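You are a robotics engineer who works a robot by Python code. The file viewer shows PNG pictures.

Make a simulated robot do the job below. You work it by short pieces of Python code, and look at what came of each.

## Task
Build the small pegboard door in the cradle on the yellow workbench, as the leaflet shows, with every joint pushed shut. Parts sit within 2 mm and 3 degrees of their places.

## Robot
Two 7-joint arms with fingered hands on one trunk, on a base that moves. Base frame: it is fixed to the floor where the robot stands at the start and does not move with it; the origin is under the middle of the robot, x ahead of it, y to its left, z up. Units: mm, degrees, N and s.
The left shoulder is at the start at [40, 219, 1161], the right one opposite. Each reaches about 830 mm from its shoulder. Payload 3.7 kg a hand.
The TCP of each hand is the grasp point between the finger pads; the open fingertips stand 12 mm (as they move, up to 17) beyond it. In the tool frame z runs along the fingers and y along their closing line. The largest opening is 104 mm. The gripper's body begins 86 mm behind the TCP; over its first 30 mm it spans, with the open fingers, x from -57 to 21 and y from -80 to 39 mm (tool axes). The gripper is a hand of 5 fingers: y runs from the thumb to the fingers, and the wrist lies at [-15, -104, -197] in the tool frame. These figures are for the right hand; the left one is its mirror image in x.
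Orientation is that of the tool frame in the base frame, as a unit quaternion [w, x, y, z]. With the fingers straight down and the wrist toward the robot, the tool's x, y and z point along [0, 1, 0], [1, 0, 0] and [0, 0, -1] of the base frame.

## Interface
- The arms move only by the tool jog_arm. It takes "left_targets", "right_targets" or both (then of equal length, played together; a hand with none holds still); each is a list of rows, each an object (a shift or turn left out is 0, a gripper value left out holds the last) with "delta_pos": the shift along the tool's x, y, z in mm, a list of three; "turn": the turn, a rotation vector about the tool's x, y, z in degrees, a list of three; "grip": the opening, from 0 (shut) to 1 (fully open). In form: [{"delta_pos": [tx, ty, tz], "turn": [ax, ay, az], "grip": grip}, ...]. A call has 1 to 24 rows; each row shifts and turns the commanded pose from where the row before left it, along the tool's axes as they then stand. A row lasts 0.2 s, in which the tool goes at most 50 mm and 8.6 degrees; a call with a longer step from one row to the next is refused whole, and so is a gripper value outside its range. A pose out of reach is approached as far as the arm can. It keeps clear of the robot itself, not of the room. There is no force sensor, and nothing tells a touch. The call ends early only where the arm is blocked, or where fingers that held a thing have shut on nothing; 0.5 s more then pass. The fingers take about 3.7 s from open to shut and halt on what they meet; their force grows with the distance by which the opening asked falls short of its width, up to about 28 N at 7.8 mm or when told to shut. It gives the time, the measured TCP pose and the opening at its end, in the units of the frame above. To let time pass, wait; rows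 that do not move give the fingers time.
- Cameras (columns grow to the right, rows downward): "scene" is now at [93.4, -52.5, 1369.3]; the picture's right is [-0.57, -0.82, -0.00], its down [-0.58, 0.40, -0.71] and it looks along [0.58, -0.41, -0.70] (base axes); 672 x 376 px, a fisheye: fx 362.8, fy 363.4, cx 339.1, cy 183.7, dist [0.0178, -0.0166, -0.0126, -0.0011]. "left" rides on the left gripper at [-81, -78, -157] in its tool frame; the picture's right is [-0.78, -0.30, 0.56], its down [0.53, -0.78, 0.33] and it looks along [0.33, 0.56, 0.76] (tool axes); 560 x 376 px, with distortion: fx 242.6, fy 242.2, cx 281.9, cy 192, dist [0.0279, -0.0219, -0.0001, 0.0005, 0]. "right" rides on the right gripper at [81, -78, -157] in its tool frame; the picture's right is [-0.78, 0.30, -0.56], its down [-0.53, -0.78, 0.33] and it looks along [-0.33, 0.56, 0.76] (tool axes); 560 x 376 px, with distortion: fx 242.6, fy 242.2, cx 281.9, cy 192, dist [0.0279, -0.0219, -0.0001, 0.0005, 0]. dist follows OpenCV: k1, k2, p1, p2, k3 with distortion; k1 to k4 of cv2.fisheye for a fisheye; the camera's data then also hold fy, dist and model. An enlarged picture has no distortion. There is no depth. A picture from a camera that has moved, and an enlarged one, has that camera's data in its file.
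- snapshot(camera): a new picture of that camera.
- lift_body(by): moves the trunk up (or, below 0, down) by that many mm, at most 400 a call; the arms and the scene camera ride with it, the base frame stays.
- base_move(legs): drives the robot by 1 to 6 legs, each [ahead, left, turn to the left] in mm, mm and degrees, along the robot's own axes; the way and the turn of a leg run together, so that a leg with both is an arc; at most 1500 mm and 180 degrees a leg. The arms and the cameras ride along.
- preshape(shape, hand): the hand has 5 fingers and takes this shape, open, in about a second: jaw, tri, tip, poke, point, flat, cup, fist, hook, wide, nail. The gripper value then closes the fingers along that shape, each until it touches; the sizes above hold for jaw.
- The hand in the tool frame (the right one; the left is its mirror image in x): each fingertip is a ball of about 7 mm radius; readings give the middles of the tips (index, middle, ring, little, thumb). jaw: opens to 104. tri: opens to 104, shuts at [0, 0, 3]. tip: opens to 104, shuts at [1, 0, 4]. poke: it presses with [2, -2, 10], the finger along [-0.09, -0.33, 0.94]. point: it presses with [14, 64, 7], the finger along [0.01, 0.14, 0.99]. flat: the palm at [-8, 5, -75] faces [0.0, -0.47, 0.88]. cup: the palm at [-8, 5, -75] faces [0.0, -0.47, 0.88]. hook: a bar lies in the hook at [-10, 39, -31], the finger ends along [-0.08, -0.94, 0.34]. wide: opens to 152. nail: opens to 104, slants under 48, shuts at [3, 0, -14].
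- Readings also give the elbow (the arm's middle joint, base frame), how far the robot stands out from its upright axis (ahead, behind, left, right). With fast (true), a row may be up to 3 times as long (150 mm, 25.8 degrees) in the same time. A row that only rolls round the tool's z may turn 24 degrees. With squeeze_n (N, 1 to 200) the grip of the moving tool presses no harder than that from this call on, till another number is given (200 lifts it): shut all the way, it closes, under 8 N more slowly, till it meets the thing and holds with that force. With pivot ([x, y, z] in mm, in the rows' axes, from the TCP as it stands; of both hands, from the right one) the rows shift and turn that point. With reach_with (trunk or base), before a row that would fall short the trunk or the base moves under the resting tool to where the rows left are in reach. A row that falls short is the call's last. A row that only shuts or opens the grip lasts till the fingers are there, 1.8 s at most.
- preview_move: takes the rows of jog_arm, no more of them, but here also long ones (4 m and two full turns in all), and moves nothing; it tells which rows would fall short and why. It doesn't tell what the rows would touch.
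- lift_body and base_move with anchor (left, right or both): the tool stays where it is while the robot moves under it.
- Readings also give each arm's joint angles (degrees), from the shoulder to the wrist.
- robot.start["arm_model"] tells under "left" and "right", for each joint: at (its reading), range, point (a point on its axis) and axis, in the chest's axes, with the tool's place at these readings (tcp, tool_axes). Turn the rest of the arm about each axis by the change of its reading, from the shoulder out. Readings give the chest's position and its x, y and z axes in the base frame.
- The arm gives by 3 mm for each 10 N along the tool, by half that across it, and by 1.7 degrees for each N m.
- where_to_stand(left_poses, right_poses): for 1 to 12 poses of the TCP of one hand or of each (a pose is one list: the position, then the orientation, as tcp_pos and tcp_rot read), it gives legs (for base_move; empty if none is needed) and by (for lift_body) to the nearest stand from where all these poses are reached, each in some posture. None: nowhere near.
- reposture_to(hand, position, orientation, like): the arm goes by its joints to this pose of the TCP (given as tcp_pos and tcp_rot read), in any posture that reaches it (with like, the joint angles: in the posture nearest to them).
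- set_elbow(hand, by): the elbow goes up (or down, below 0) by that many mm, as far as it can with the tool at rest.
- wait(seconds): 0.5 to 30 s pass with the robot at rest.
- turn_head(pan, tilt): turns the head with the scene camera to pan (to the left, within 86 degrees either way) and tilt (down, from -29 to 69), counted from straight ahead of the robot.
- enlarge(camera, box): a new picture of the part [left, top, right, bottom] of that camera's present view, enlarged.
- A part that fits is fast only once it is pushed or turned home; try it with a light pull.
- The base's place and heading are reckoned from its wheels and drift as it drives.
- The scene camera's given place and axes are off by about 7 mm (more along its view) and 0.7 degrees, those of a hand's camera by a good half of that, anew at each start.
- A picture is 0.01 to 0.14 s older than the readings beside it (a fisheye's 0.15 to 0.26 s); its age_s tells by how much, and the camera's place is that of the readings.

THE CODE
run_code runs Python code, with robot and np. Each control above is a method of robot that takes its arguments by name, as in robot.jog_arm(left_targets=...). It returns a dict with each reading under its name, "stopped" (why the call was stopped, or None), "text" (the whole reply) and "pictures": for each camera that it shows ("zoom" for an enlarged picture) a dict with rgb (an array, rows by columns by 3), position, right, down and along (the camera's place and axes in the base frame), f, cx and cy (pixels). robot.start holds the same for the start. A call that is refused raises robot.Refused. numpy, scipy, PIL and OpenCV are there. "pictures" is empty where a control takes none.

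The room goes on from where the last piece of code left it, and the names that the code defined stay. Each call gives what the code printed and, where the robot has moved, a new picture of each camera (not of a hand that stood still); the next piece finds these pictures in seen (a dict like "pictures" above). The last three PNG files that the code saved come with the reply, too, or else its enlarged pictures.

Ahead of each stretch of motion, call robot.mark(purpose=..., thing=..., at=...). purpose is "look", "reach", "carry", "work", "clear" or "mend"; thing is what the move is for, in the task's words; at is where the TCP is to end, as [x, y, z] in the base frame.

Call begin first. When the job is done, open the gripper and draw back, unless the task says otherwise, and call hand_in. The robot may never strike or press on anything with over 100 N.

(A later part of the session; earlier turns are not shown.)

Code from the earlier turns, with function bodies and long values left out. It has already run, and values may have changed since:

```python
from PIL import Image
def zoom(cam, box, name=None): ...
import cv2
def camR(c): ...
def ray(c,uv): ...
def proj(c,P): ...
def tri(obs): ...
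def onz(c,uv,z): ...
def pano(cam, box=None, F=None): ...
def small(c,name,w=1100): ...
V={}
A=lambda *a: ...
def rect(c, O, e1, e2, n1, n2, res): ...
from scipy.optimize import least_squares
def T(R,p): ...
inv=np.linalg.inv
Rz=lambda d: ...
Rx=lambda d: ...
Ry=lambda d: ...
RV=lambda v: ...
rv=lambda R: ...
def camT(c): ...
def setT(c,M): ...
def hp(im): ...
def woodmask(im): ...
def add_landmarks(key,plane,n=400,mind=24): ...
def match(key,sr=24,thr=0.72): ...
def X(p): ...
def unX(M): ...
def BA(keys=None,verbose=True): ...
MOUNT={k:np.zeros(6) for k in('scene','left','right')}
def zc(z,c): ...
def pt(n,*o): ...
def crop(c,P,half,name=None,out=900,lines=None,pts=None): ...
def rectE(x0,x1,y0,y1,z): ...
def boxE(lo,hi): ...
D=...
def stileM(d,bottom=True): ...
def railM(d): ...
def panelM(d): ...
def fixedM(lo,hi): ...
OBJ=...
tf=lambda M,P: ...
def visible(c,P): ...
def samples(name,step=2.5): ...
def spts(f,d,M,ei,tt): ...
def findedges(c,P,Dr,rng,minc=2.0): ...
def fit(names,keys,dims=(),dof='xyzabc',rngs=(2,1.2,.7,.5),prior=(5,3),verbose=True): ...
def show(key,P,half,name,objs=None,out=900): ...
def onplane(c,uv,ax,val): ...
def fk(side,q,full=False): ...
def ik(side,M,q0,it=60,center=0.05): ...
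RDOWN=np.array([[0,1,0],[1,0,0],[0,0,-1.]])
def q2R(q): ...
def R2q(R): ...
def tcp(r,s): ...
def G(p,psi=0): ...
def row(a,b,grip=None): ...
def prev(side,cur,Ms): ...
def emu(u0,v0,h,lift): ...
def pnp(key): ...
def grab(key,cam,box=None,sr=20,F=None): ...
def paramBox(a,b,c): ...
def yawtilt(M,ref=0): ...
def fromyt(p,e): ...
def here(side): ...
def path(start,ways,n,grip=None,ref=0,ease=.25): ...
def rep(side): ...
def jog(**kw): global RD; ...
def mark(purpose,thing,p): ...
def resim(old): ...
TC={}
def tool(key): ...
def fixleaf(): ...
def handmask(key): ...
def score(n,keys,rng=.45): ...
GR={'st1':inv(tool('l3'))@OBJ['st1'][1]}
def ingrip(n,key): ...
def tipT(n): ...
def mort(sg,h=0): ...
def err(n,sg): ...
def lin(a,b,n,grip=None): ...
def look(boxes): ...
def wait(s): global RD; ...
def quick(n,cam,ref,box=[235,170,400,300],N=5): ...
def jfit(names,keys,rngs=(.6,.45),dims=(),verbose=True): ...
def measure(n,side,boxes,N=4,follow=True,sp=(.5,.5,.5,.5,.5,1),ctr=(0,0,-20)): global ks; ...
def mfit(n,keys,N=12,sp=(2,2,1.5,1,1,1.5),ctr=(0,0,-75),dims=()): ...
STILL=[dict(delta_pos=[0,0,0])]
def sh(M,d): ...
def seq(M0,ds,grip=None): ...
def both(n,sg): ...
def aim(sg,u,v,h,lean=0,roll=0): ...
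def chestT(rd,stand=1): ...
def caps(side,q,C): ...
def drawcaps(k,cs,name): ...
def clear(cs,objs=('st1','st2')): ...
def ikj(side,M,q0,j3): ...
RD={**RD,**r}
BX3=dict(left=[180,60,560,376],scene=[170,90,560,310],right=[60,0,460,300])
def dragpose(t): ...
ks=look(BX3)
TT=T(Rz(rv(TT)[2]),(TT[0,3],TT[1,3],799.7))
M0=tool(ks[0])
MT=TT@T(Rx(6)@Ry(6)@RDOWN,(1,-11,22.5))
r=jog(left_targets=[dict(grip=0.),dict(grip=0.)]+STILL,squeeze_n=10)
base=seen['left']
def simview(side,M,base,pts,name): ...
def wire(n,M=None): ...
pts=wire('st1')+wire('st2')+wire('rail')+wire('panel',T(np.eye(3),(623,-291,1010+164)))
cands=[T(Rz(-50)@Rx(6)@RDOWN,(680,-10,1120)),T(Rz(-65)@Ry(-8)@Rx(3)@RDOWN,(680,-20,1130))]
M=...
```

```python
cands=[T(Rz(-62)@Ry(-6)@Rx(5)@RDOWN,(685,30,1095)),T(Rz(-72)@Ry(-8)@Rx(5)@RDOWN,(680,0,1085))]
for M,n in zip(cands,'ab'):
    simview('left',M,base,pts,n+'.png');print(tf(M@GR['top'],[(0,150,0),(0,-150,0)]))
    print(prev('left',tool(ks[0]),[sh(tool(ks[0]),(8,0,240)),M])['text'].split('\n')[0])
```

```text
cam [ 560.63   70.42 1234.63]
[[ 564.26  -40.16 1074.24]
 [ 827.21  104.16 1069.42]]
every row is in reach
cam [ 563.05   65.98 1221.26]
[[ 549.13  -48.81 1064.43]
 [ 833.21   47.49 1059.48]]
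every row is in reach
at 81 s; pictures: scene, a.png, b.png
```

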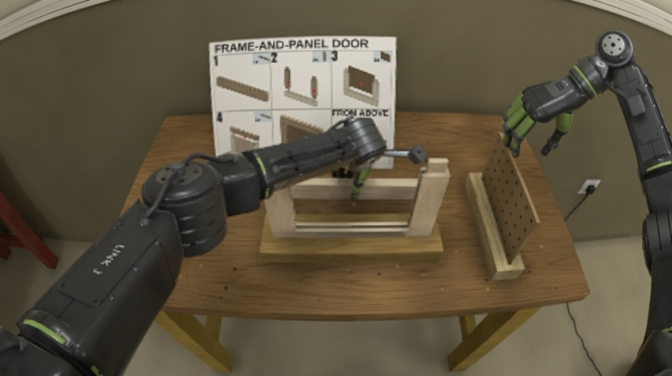

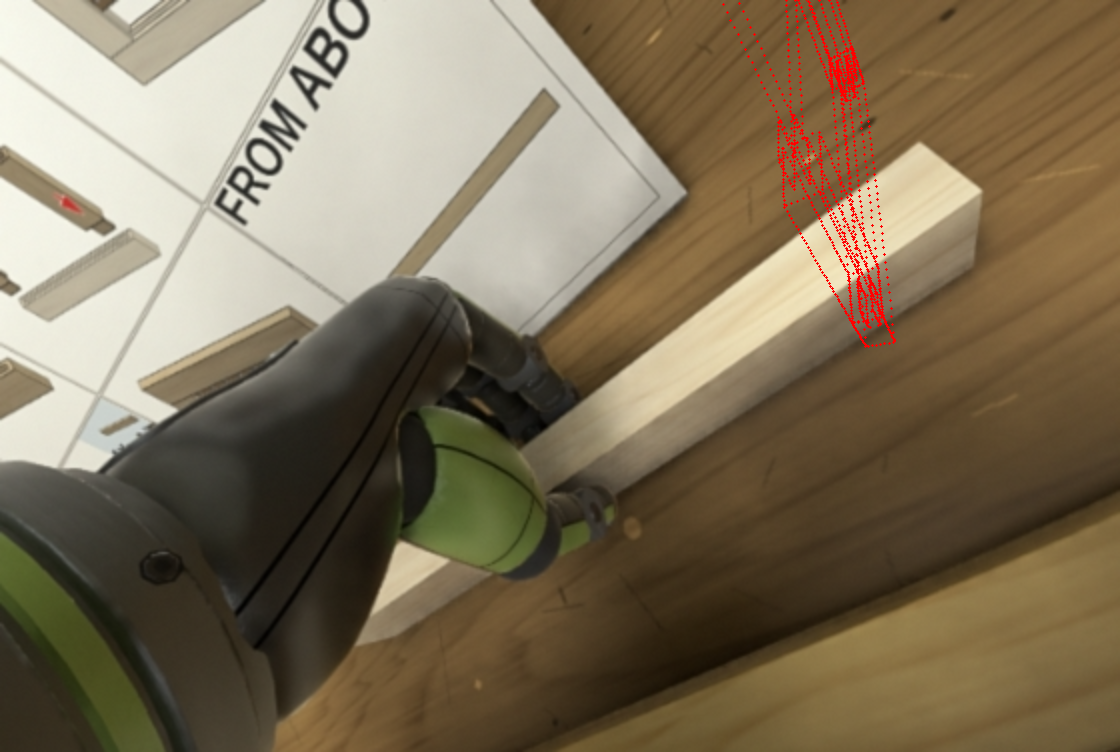

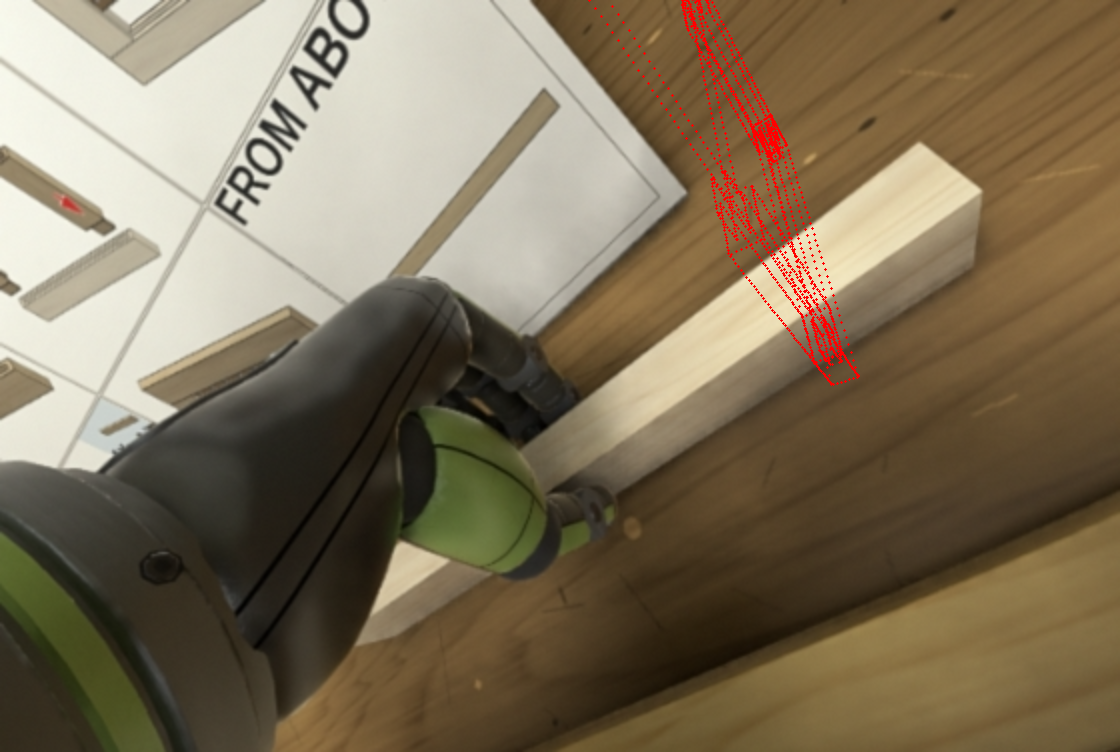

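```python
MW=T(Rz(-72)@Ry(-8)@Rx(5)@RDOWN,(684,0,1090));M0=tool(ks[0])
ways=[sh(M0,(5,-2,70)),sh(M0,(7,0,170)),T(Rz(-12)@Ry(4)@Rx(6)@RDOWN,(745,-240,1085)),T(Rz(-45)@Ry(-3)@Rx(5)@RDOWN,(712,-110,1105)),MW]
rows=path(M0,ways,21,ease=.18);cur=M0;q=RD['left_joint angles'];C=chestT(RD)
for rw in rows[:12]:
    cur=cur@T(RV(rw['turn']),rw['delta_pos']);q,e=ikj('left',inv(C)@cur,q,-85);print(cur[:3,3].round(),clear(caps('left',q,C))[0],end='; ')
pvw=robot.preview_move(left_targets=rows)['text'].split('\n')[0];print(pvw)
assert pvw.startswith('every')
mark('carry','top rail out from behind the stiles, to wait for the panel',MW[:3,3])
r=jog(left_targets=rows+STILL);print(r['left_fingertips'])
BX4=dict(left=[180,0,560,376],scene=[60,40,600,310],right=[60,0,460,376])
M=measure('top','left',BX4,N=6,sp=(1,1,1,1,3,1));print(M[:3,3],tool(ks[2])[:3,3],yawtilt(tool(ks[2])))
jfit(['st1','st2','rail','panel'],ks,rngs=(1,.6,.45));err('st1',-1);err('st2',1);print(unX(OBJ['panel'][1]))
show(ks[0],(620,-60,1080),120,'a.png',['top','st1','st2']);
```

```text
max step 35.4 6.09
[ 749. -300.  833.] (('fore', 'st2'), 16); [ 750. -301.  852.] (('cam', 'st1'), 22); [ 752. -302.  881.] (('cam', 'st1'), 31); [ 754. -302.  916.] (('cam', 'st1'), 50); [ 754. -301.  951.] (('cam', 'st1'), 78); [ 755. -300.  987.] (('cam', 'st1'), 110); [ 754. -293. 1021.] (('cam', 'st1'), 141); [ 751. -276. 1052.] (('palm', 'st2'), 154); [ 747. -252. 1078.] (('palm', 'st2'), 160); [ 742. -223. 1090.] (('palm', 'st2'), 158); [ 736. -199. 1096.] (('palm', 'st2'), 155); [ 730. -177. 1100.] (('palm', 'st2'), 153); every row is in reach
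t 86.3 stopped None chest [66.9, -293.4, 1205.8] ["left joints allow a turn about the tool's z of"]
left [ 682.85   -3.68 1091.46] [-71.82  -7.31  -5.75] gap 12.5 q [78.7, 53.7, -58.9, 79.6, 109.2, -76.4, -49.6] elbow [ 368.  202. 1179.]
[[-5.8, 12.9, 4.5], [10.6, 12.8, 3.9], [27.3, 12.1, -0.9], [40.8, 11.6, -12.5], [0.6, -16.8, 3.0]]
l29 {'bench': 281, 'leaf': 29} (310, 0.086) shift vs reading [-1.64 -0.63 -1.76 -0.04  0.   -0.06]
s29 {'bench': 426, 'leaf': 93} (519, 0.116) shift vs reading [-0.05  0.32  0.15 -0.    0.01  0.  ]
r29 {'bench': 377, 'leaf': 52} (429, 0.081) shift vs reading [ 0.91  0.79  0.39 -0.02 -0.01 -0.05]
scores [243, 233, 142, 122, 118, 118, 107, 98, 87, 73, 71, 69, 52, 45, 32]
top [ 692.61   -1.43 1067.04] euler xyz [175.17 -11.47 -69.  ] sd [0.06 0.07 0.05 0.02 0.1  0.02]
[('top', 'l29', 114, 113), ('top', 's29', 121, 93), ('top', 'r29', 100, 56)] {}
joint [('top', 'l29', 114, 112), ('top', 's29', 121, 95), ('top', 'r29', 100, 53), ('rail', 'l29', 89, 71), ('rail', 's29', 155, 146), ('rail', 'r29', 121, 104)]
in tool [ 7.38 -0.75 25.01] yaw,about v,about u [ -2.38   4.04 170.53]
[ 682.67   -2.05 1091.07] [ 651.14 -593.15 1032.95] [89.92  0.27  0.12]
joint [('st1', 'l29', 256, 224), ('st1', 's29', 312, 274), ('st1', 'r29', 226, 146), ('st2', 'l29', 119, 82), ('st2', 's29', 305, 229), ('st2', 'r29', 299, 232), ('rail', 'l29', 88, 73), ('rail', 's29', 155, 148), ('rail', 'r29', 123, 106), ('panel', 'l29', 60, 48), ('panel', 's29', 167, 158), ('panel', 'r29', 95, 93)]
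st1 tip vs mortise [ -0.14  -0.   -25.09] rot u,v,z [-0.09  0.24  0.47]
st2 tip vs mortise [ -0.28  -0.09 -25.34] rot u,v,z [-0.12  0.29 -0.26]
[ 652.97 -591.09  973.79    0.04   -0.01   89.99]
at 86 s; pictures: scene, left, a.png
```

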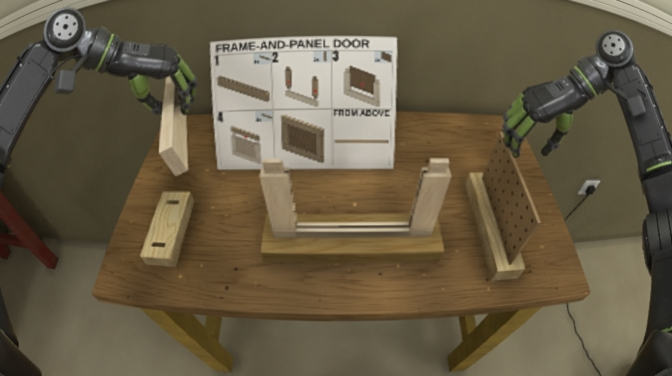

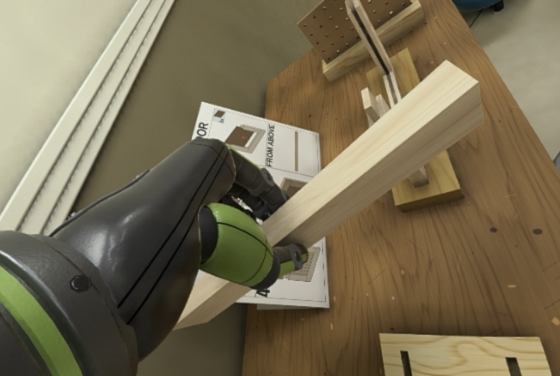

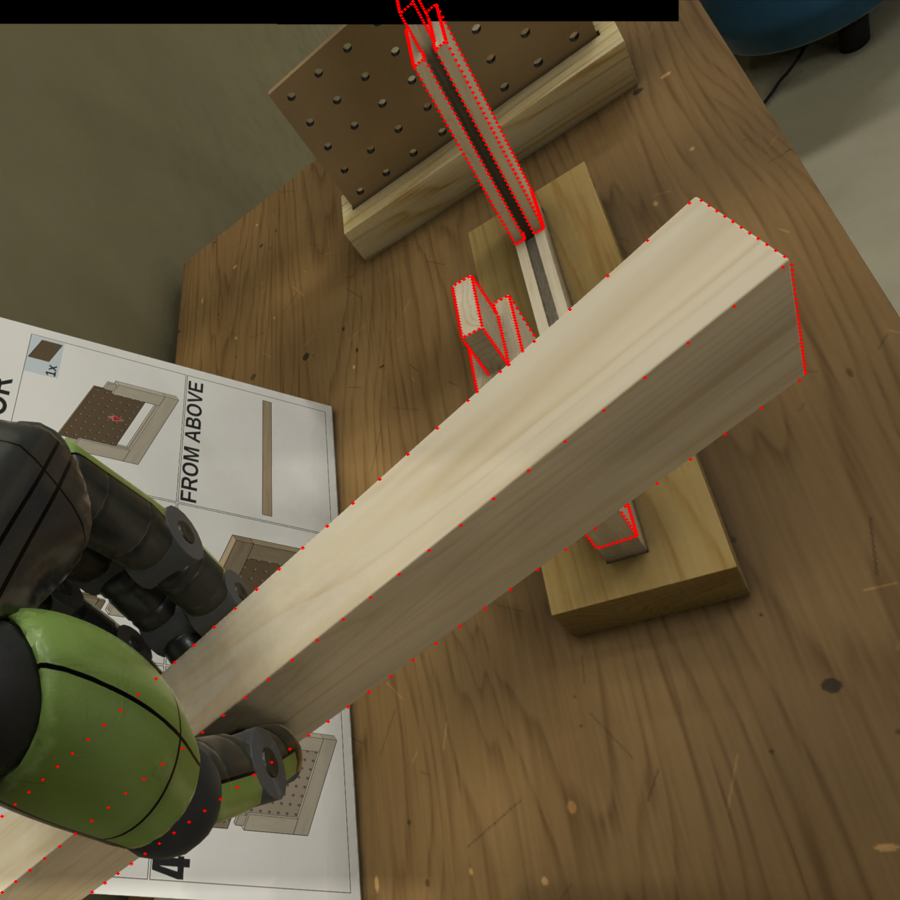

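```python
MP=G((651,-590.4,944),90);M0=tool(ks[2])
mark('reach','pegboard panel',MP[:3,3])
r=jog(right_targets=path(M0,[sh(MP,(0,0,45)),MP],7,grip=.27)+[dict(grip=0.),dict(grip=0.)]+STILL,squeeze_n=7);print(r['right_fingertips'],r['left_fingertips'])
STATIC=['rail','cradle','hold','blk','st1','st2'];D['PH']=164.
M=measure('panel','right',BX4,N=3,follow=False,sp=(1,1,.5,.3,1,.5),ctr=(0,0,-150));print(M[:3,3],yawtilt(M))
mfit('top',ks,N=0);ingrip('top',ks[0])
show(ks[2],(653,-591,920),130,'a.png',['panel','hold']);show(ks[1],(653,-591,920),150,'b.png',['panel','hold']);
```

```text
max step 15.2 0.14
t 89.9 stopped None chest [66.9, -293.3, 1205.8] ["right joints allow a turn about the tool's z of"]
right [ 651.1  -587.88  942.68] [90.04 -0.14 -0.2 ] gap 3.3 q [54.5, 44.8, -33.7, 65.4, 91.6, -98.3, -78.7] elbow [ 373. -696. 1084.]
[[5.3, 4.2, 3.7], [-11.6, 5.1, 3.2], [-27.3, 4.3, 1.0], [-43.0, 4.2, -12.0], [-0.2, -13.6, 3.4]] [[-6.5, 13.1, 4.9], [11.5, 12.9, 3.1], [28.0, 11.8, -0.9], [41.9, 10.2, -12.1], [-1.4, -18.0, 2.5]]
l30 {'bench': 274, 'leaf': 29} (303, 0.087) shift vs reading [-1.05 -0.64 -0.24  0.02  0.04  0.02]
s30 {'bench': 393, 'leaf': 93} (486, 0.112) shift vs reading [ 0.15  0.23  0.25 -0.    0.01  0.01]
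r30 {'bench': 199, 'leaf': 44} (243, 0.092) shift vs reading [ 0.07  1.24  0.49 -0.02 -0.05 -0.12]
scores [273, 273, 273, 273, 273, 273, 273, 273, 273, 273, 123, 107]
panel [ 652.91 -592.26  973.82] euler xyz [ 0.03 -0.49 89.73] sd [0.04 0.06 0.05 0.03 0.05 0.02]
[('panel', 'l30', 55, 50), ('panel', 's30', 152, 147), ('panel', 'r30', 106, 106)] {}
joint [('panel', 'l30', 55, 49), ('panel', 's30', 152, 144), ('panel', 'r30', 106, 104), ('rail', 'l30', 79, 65), ('rail', 's30', 155, 148), ('rail', 'r30', 125, 109)]
in tool [ -1.02  -3.42 -29.32] yaw,about v,about u [-0.31 -0.91  0.24]
[ 651.96 -589.05  944.46] [90.03 -0.21 -0.41]
scores [196, 196, 196, 196, 196, 193, 193, 98, 86]
top [ 692.21   -2.22 1066.43] euler xyz [173.58 -12.24 -67.84] sd [0.05 0.08 0.07 0.05 0.1  0.02]
[('top', 'l30', 116, 116), ('top', 's30', 123, 96)] {}
in tool [ 6.34 -0.23 24.97] yaw,about v,about u [ -3.32   4.98 169.18]
at 90 s; pictures: scene, right, a.png, b.png
```

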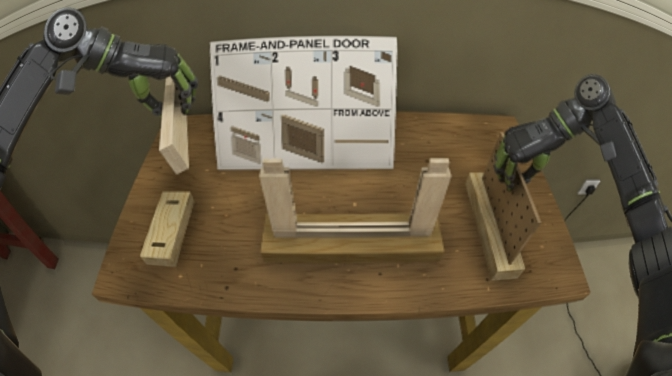

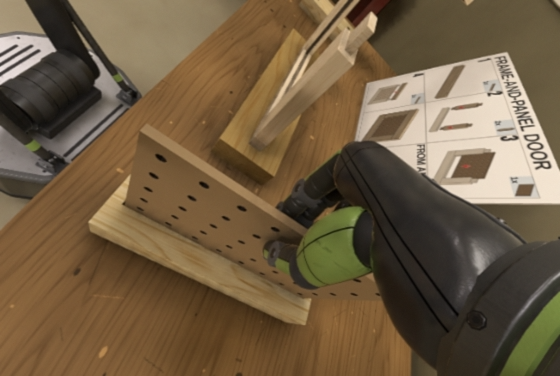

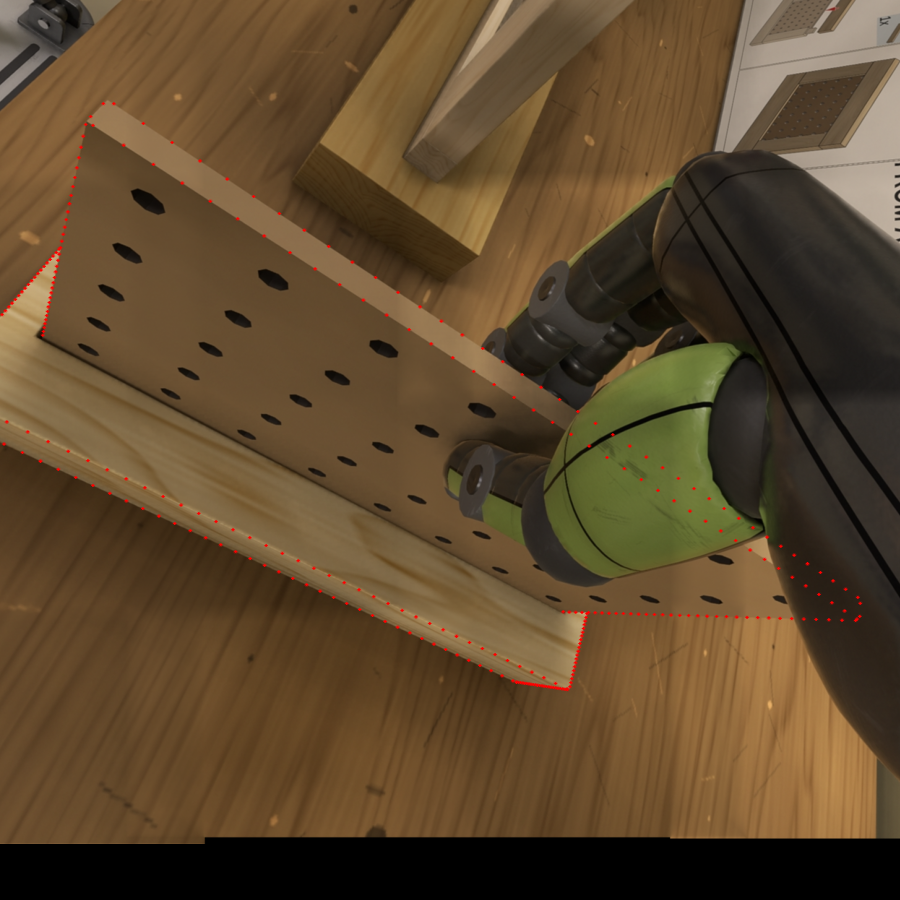

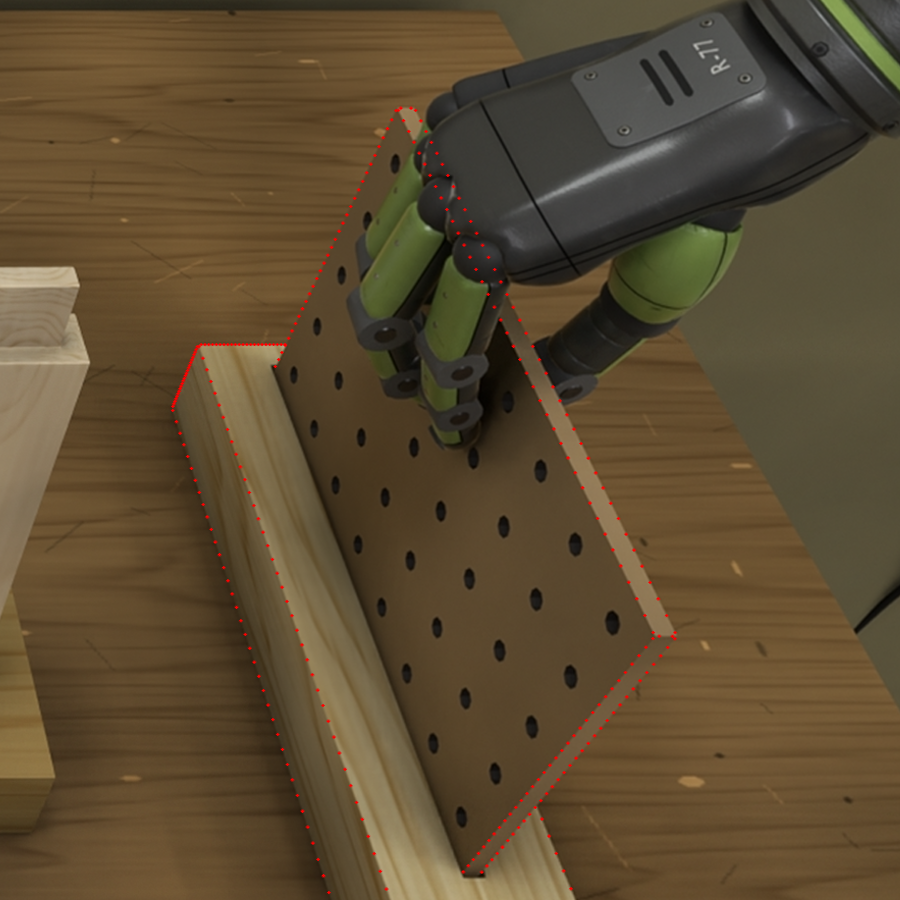

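```python
def botT(): return OBJ['panel'][1]@T(np.eye(3),[0,0,-D['PH']])
def doorT():
    a=tf(OBJ['st2'][1],A(0,-15,0));b=tf(OBJ['st1'][1],A(0,-15,0));d=a-b
    return T(Rz(np.degrees(np.arctan2(-d[0],d[1]))),(a+b)/2)
def partclear(n,M,objs):
    P=np.array(wire(n,M));return round(min(np.linalg.norm(tf(inv(OBJ[o][1]),P)-np.clip(tf(inv(OBJ[o][1]),P),lo,hi),axis=1).min() for o in objs for lo,hi in OBJ[o][0](D)[1]))
M0=tool(ks[2]);K=inv(botT())@M0;M1=doorT()@T(np.eye(3),(0,0,36))@K;print(M1[:3,3])
Mu=sh(M0,(0,.5,48))
rows=seq(M0,[(0,.3,5),(0,.5,15),(0,.5,30),(0,.5,48)])+path(Mu,[G((650,-585,1110),84),G((638,-500,1195),52),G((628,-350,1203),10),M1],19,ease=.16)
cur=M0;o=[]
for rw in rows: cur=cur@T(RV(rw['turn']),rw['delta_pos']);o.append(partclear('panel',cur@GR['panel'],['st1','st2','top']))
print(o)
pvw=robot.preview_move(right_targets=rows)['text'].split('\n')[0];print(pvw)
assert pvw.startswith('every') and min(o)>=10
mark('carry','pegboard panel into the grooves of the stiles',M1[:3,3]-A(0,0,193))
r=jog(right_targets=rows+STILL);print(r['right_fingertips'],r['left_fingertips'])
BX5=dict(left=[180,0,560,376],scene=[130,10,560,310],right=[0,20,460,376])
M=measure('panel','right',BX5,N=9,sp=(1,1,1,1,1.5,1),ctr=(0,0,-30));print(unX(inv(M1)@M))
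show(ks[2],(623,-260,1080),130,'a.png',['panel','st1','st2']);show(ks[1],(623,-291,1060),170,'b.png',['panel','st1','st2']);show(ks[0],(623,-220,1020),100,'c.png',['panel','st1','st2']);
```

```text
[ 625.89 -290.46 1176.32]
max step 36.6 6.29
[147, 147, 147, 146, 145, 144, 142, 138, 126, 106, 88, 71, 55, 41, 34, 34, 36, 37, 37, 38, 28, 16, 11]
every row is in reach
t 95.9 stopped None chest [67.1, -291.1, 1206.5] ["right joints allow a turn about the tool's z of"]
right [ 625.66 -292.56 1177.53] [0.3  1.1  0.27] gap 2.7 q [100.7, 21.5, -70.6, 100.4, 68.1, -102.5, 72.4] elbow [ 471. -578. 1270.]
[[5.1, 4.8, 4.0], [-11.6, 5.1, 3.2], [-28.0, 3.3, 0.8], [-41.8, 3.1, -12.0], [-0.1, -12.1, 2.7]] [[-6.5, 13.1, 4.9], [11.4, 12.5, 4.8], [28.5, 11.8, -0.1], [42.9, 9.8, -11.8], [0.0, -17.3, 2.9]]
l31 {'bench': 281, 'leaf': 29} (310, 0.092) shift vs reading [-0.4   0.76 -1.78 -0.08  0.07 -0.03]
s31 {'bench': 359, 'leaf': 40} (399, 0.1) shift vs reading [-0.21  0.07  0.28 -0.02  0.02 -0.01]
r31 {'bench': 178, 'leaf': 74} (252, 0.08) shift vs reading [-2.    1.02  0.06  0.14  0.08  0.02]
scores [142, 130, 103, 103, 95, 90, 89, 85, 83, 83, 82, 81, 75, 73, 71, 51, 50, 49]
panel [ 621.71 -294.89 1210.55] euler xyz [ 0.17  2.17 -3.14] sd [0.1  0.08 0.11 0.04 0.05 0.02]
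[('panel', 'l31', 40, 33), ('panel', 's31', 54, 34), ('panel', 'r31', 102, 92)] {}
joint [('panel', 'l31', 43, 32), ('panel', 's31', 59, 29), ('panel', 'r31', 105, 88), ('rail', 'l31', 77, 63), ('rail', 's31', 155, 143), ('rail', 'r31', 152, 146)]
in tool [ -3.13  -3.64 -32.18] yaw,about v,about u [-3.48  1.26  0.1 ]
[-1.14 -1.1  -2.03 -0.02  0.45 -0.04]
at 96 s; pictures: scene, right, a.png, b.png, c.png
```

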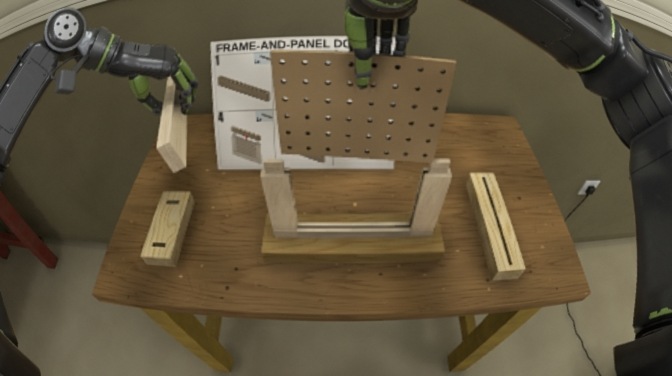

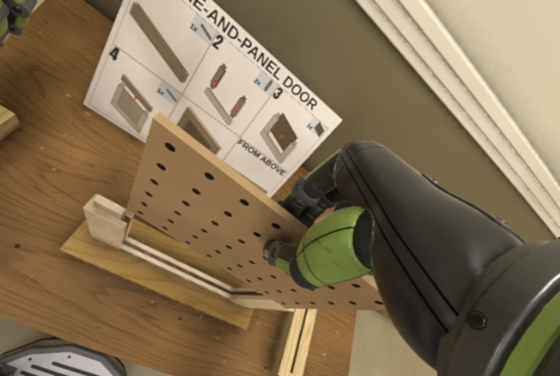

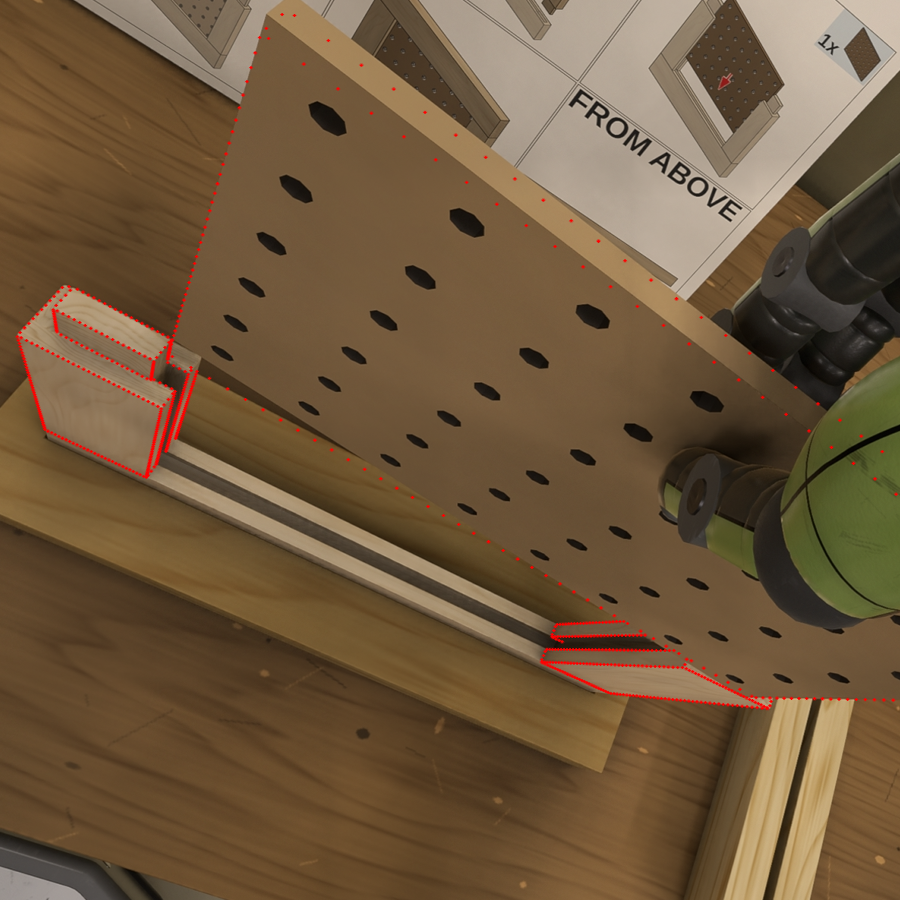

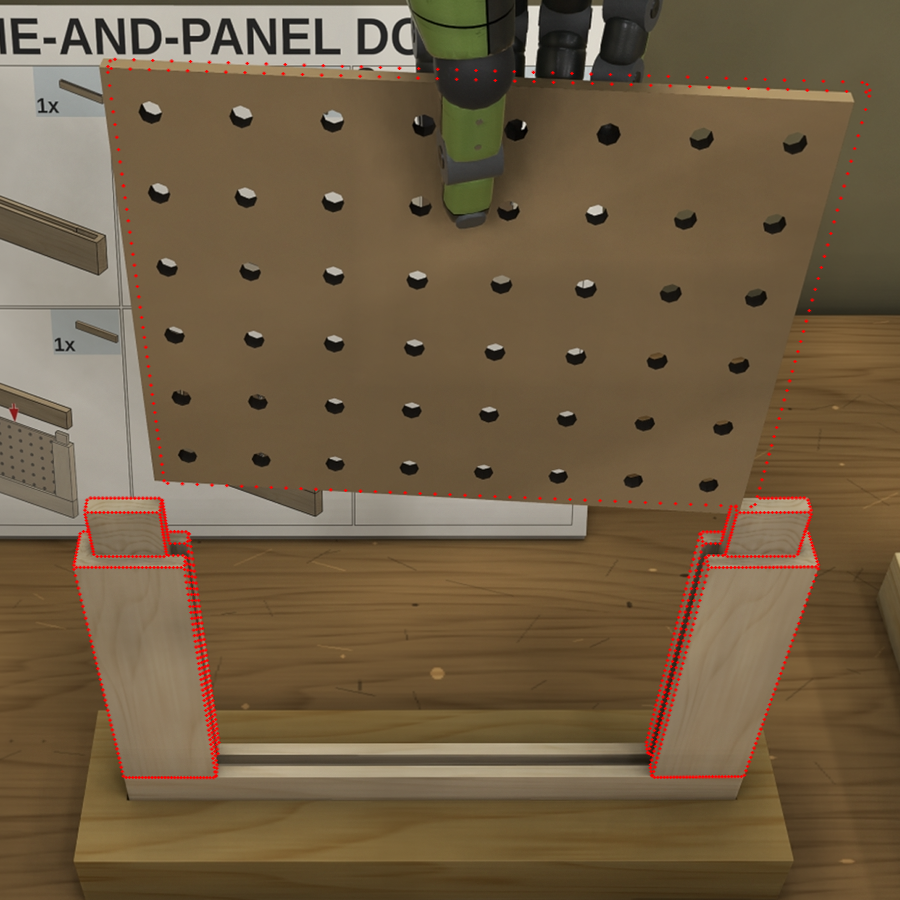

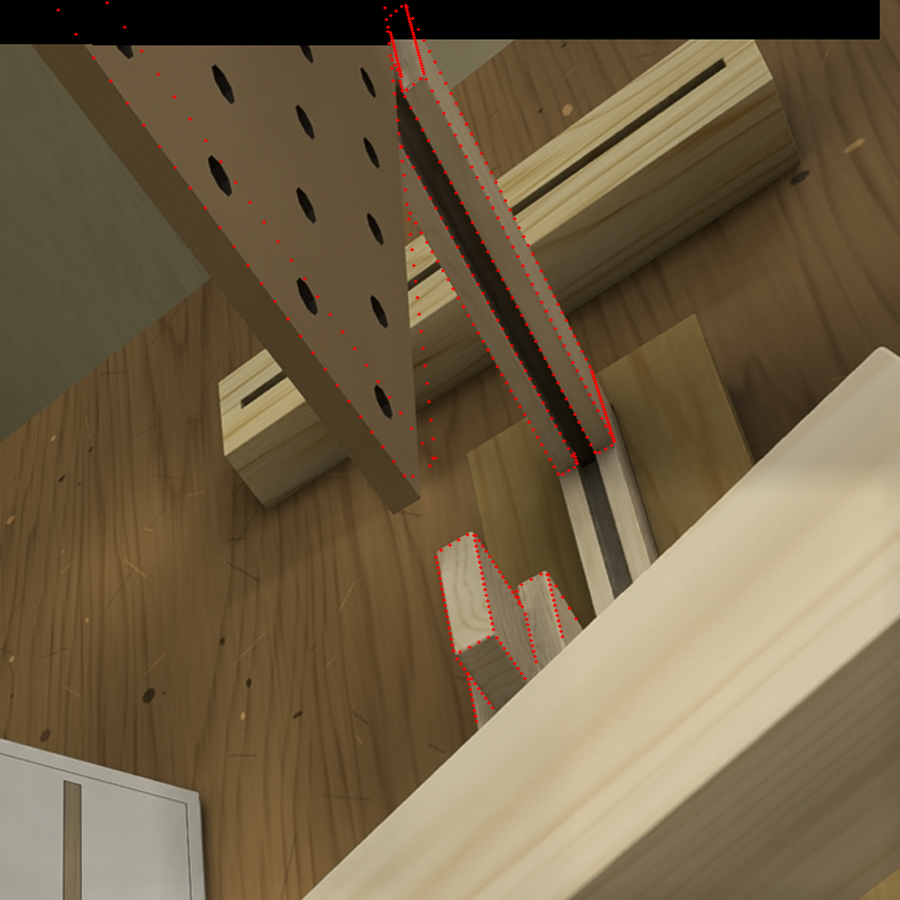

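```python
ka=crop(V[ks[2]],A(623,-260,1080),130);kb=crop(V[ks[1]],A(623,-291,1060),170);kc=crop(V[ks[0]],A(623,-220,1020),100)
def ptfit(n,obs,dims=()):
    M0=OBJ[n][1].copy()
    def res(x):
        d=dict(D)
        for i,k in enumerate(dims): d[k]+=x[6+i]
        return np.concatenate([proj(c,tf(M0@X(x[:6]),A(*f(d))))[0]-uv for c,uv,f in obs]+[x*.05])
    r=least_squares(res,np.zeros(6+len(dims)));OBJ[n][1]=M0@X(r.x[:6])
    for i,k in enumerate(dims): D[k]+=r.x[6+i]
    print('pt residual',np.abs(r.fun).max(),unX(OBJ[n][1]),{k:D[k] for k in dims})
PC=lambda sx,sy,b:(lambda d:(sx*d['PT']/2,sy*d['PW']/2,-b*d['PH']))
ptfit('panel',[(kb,(101,67),PC(-1,1,0)),(kb,(853,102),PC(-1,-1,0)),(kb,(156,480),PC(-1,1,1)),(kb,(740,514),PC(-1,-1,1)),(ka,(267,16),PC(-1,1,0)),(ka,(171,357),PC(-1,1,1)),(kc,(420,497),PC(-1,1,1)),(kc,(394,514),PC(1,1,1))],('PH',))
mfit('top',ks[:2],N=3);ingrip('top',ks[0])
mfit('panel',ks,N=3,sp=(.5,.5,.5,.3,.3,.3),dims=('PH',));jfit(['panel','st1','st2'],ks,rngs=(.9,.6,.45));ingrip('panel',ks[2])
def perr():
    for n,s in(('st2',1),('st1',-1)):
        P=tf(OBJ['panel'][1],A(0,s*D['PW']/2,-D['PH']));g=tf(OBJ[n][1],A(0,D['ty0'],0));print(n,'corner vs groove root',P-g)
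    print('rot',rv(inv(doorT())@OBJ['panel'][1]))
perr()
def pshow(): show(ks[2],(623,-190,1015),40,'a.png',['panel','st2']);show(ks[1],(623,-291,1040),150,'b.png',['panel','st1','st2']);show(ks[0],(623,-250,1020),80,'c.png',['panel','st1','st2'])
pshow()
```

```text
pt residual 16.621127478511937 [ 625.41 -292.79 1206.76    0.35    2.53   -4.01] {'PH': np.float64(164.31851815201983)}
scores [211, 211, 211, 211, 211, 126, 86, 61, 29, 28]
top [ 692.15   -1.19 1066.08] euler xyz [172.15 -12.11 -68.86] sd [0.06 0.07 0.06 0.04 0.09 0.02]
[('top', 'l31', 119, 118), ('top', 's31', 122, 105)] {}
in tool [ 6.42 -0.23 25.06] yaw,about v,about u [ -2.18   4.74 167.67]
scores [270, 270, 270, 270, 270, 269, 269, 258, 258, 258, 258, 246]
panel [ 623.7  -292.74 1207.98] euler xyz [ 0.14  2.11 -4.7 ] sd [0.12 0.09 0.11 0.05 0.06 0.02]
[('panel', 'l31', 81, 81), ('panel', 's31', 109, 92), ('panel', 'r31', 160, 159)] {'PH': np.float64(165.12)}
joint [('panel', 'l31', 81, 80), ('panel', 's31', 110, 88), ('panel', 'r31', 164, 161), ('st1', 'l31', 219, 197), ('st1', 's31', 304, 262), ('st1', 'r31', 194, 168), ('st2', 'l31', 106, 66), ('st2', 's31', 304, 248), ('st2', 'r31', 311, 248), ('rail', 'l31', 79, 64), ('rail', 's31', 155, 144), ('rail', 'r31', 154, 147)]
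in tool [ -1.08  -1.59 -29.42] yaw,about v,about u [-5.07  1.2   0.14]
st2 corner vs groove root [ 4.01 -1.86 37.61]
st1 corner vs groove root [-14.37   0.8   36.72]
rot [ 0.26  2.14 -4.7 ]
at 96 s; pictures: a.png, b.png, c.png
```

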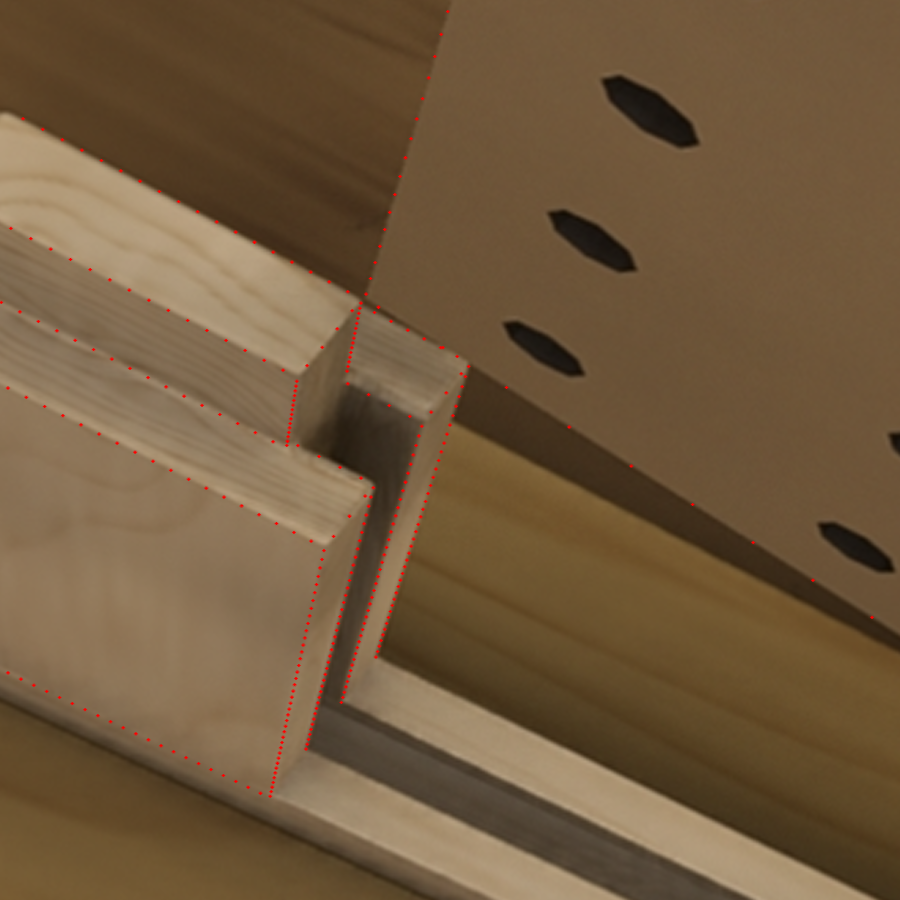

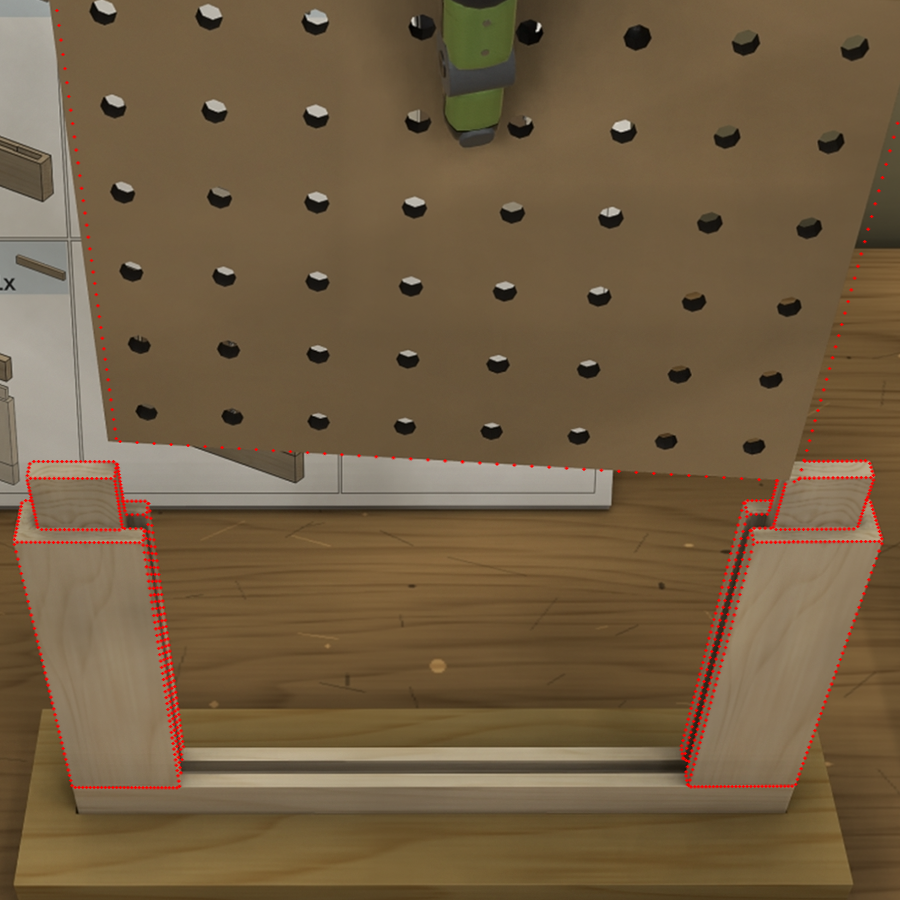

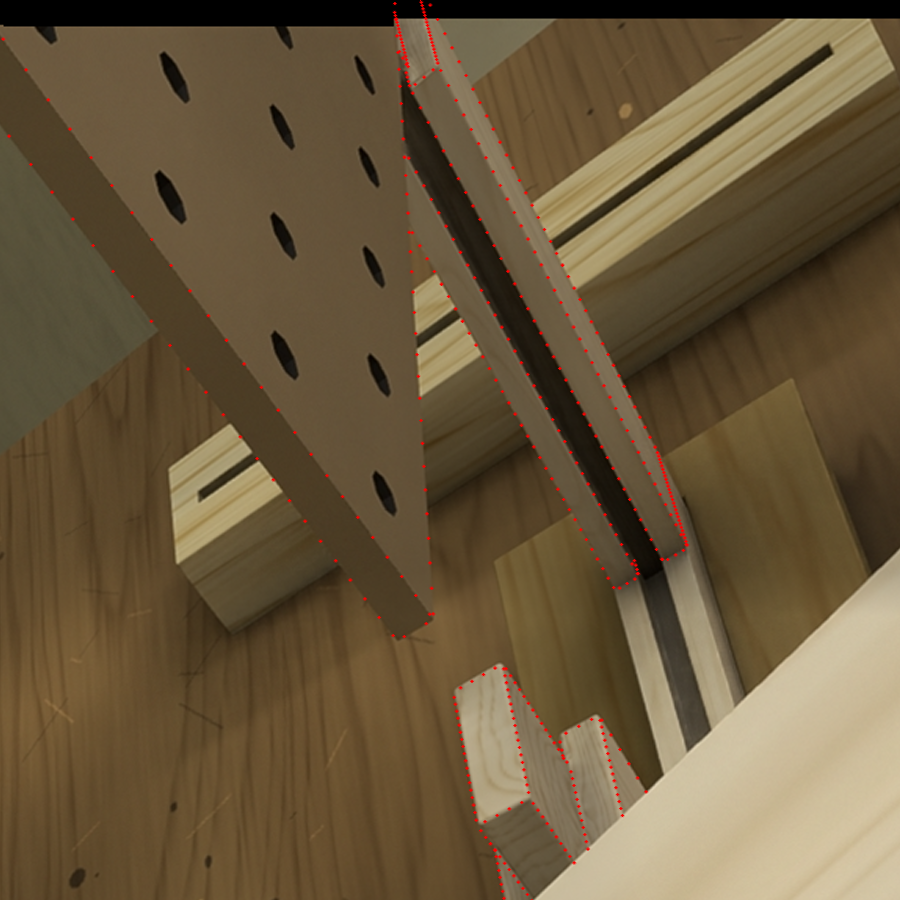

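```python
def paim(u,v,h,lean=0,roll=0,yaw=0): return doorT()@T(Rz(yaw)@Ry(lean)@Rx(roll),(u,v,h))
def pmeasure(N=6,sp=(1,1,.7,.5,1,.7)):
    global ks
    ks=look(BX5);OBJ['panel'][1]=tool(ks[2])@GR['panel'];OBJ['top'][1]=tool(ks[0])@GR['top']
    mfit('top',ks[:2],N=3,sp=(.5,.5,.5,.7,1,.7),ctr=(0,0,-20));ingrip('top',ks[0])
    mfit('panel',ks,N=N,sp=sp,ctr=(0,0,-30));jfit(['panel','st1','st2','rail'],ks,rngs=(1.2,.8,.6,.45));ingrip('panel',ks[2]);perr();return tool(ks[2])
M0=tool(ks[2]);K=inv(botT())@M0;M1=paim(0,0,30,0,.6)@K
r=jog(right_targets=lin(M0,M1,4)+STILL*3);print(r['right_fingertips'])
M=pmeasure();print(unX(inv(M1)@M));pshow()
```

```text
t 97.5 stopped None chest [67.2, -290.9, 1206.5] ["right joints allow a turn about the tool's z of"]
right [ 627.84 -292.61 1170.53] [ 4.87 -1.05  0.11] gap 2.7 q [99.3, 23.3, -70.6, 103.1, 66.3, -99.1, 69.1] elbow [ 471. -588. 1261.]
[[5.1, 4.8, 4.0], [-11.6, 5.1, 3.2], [-28.2, 2.9, 0.5], [-41.8, 3.1, -12.0], [-0.1, -12.1, 2.7]]
l32 {'bench': 281, 'leaf': 29} (310, 0.097) shift vs reading [-0.42  0.68 -1.78 -0.07  0.07 -0.03]
s32 {'bench': 359, 'leaf': 42} (401, 0.096) shift vs reading [ 0.14  0.25  0.16 -0.01  0.01  0.  ]
r32 {'bench': 187, 'leaf': 74} (261, 0.083) shift vs reading [-0.75 -0.02 -0.36  0.05  0.01 -0.04]
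scores [215, 214, 214, 214, 214, 214, 214, 214, 214, 76]
top [ 692.18   -1.08 1065.71] euler xyz [172.06 -12.16 -68.63] sd [0.05 0.07 0.07 0.04 0.09 0.02]
[('top', 'l32', 119, 119), ('top', 's32', 123, 106)] {}
in tool [ 6.22 -0.14 25.31] yaw,about v,about u [ -2.39   4.81 167.65]
scores [356, 356, 356, 356, 356, 356, 356, 356, 356, 356, 356, 356, 356, 223, 116]
panel [ 625.16 -292.26 1200.84] euler xyz [ 0.2   0.61 -0.17] sd [0.08 0.07 0.06 0.03 0.03 0.02]
[('panel', 'l32', 82, 73), ('panel', 's32', 190, 174), ('panel', 'r32', 160, 157)] {}
joint [('panel', 'l32', 82, 78), ('panel', 's32', 189, 166), ('panel', 'r32', 160, 153), ('st1', 'l32', 232, 199), ('st1', 's32', 309, 268), ('st1', 'r32', 285, 226), ('st2', 'l32', 109, 67), ('st2', 's32', 304, 254), ('st2', 'r32', 286, 233), ('rail', 'l32', 76, 66), ('rail', 's32', 158, 150), ('rail', 'r32', 152, 145)]
in tool [ -1.02  -1.17 -29.15] yaw,about v,about u [-5.1   1.67  0.26]
st2 corner vs groove root [ 0.84 -1.25 30.52]
st1 corner vs groove root [ 0.28  0.72 29.45]
rot [ 0.23  0.62 -0.14]
[ 0.26  1.84 -0.18  0.18 -0.44  0.1 ]
at 98 s; pictures: scene, right, a.png, b.png, c.png
```

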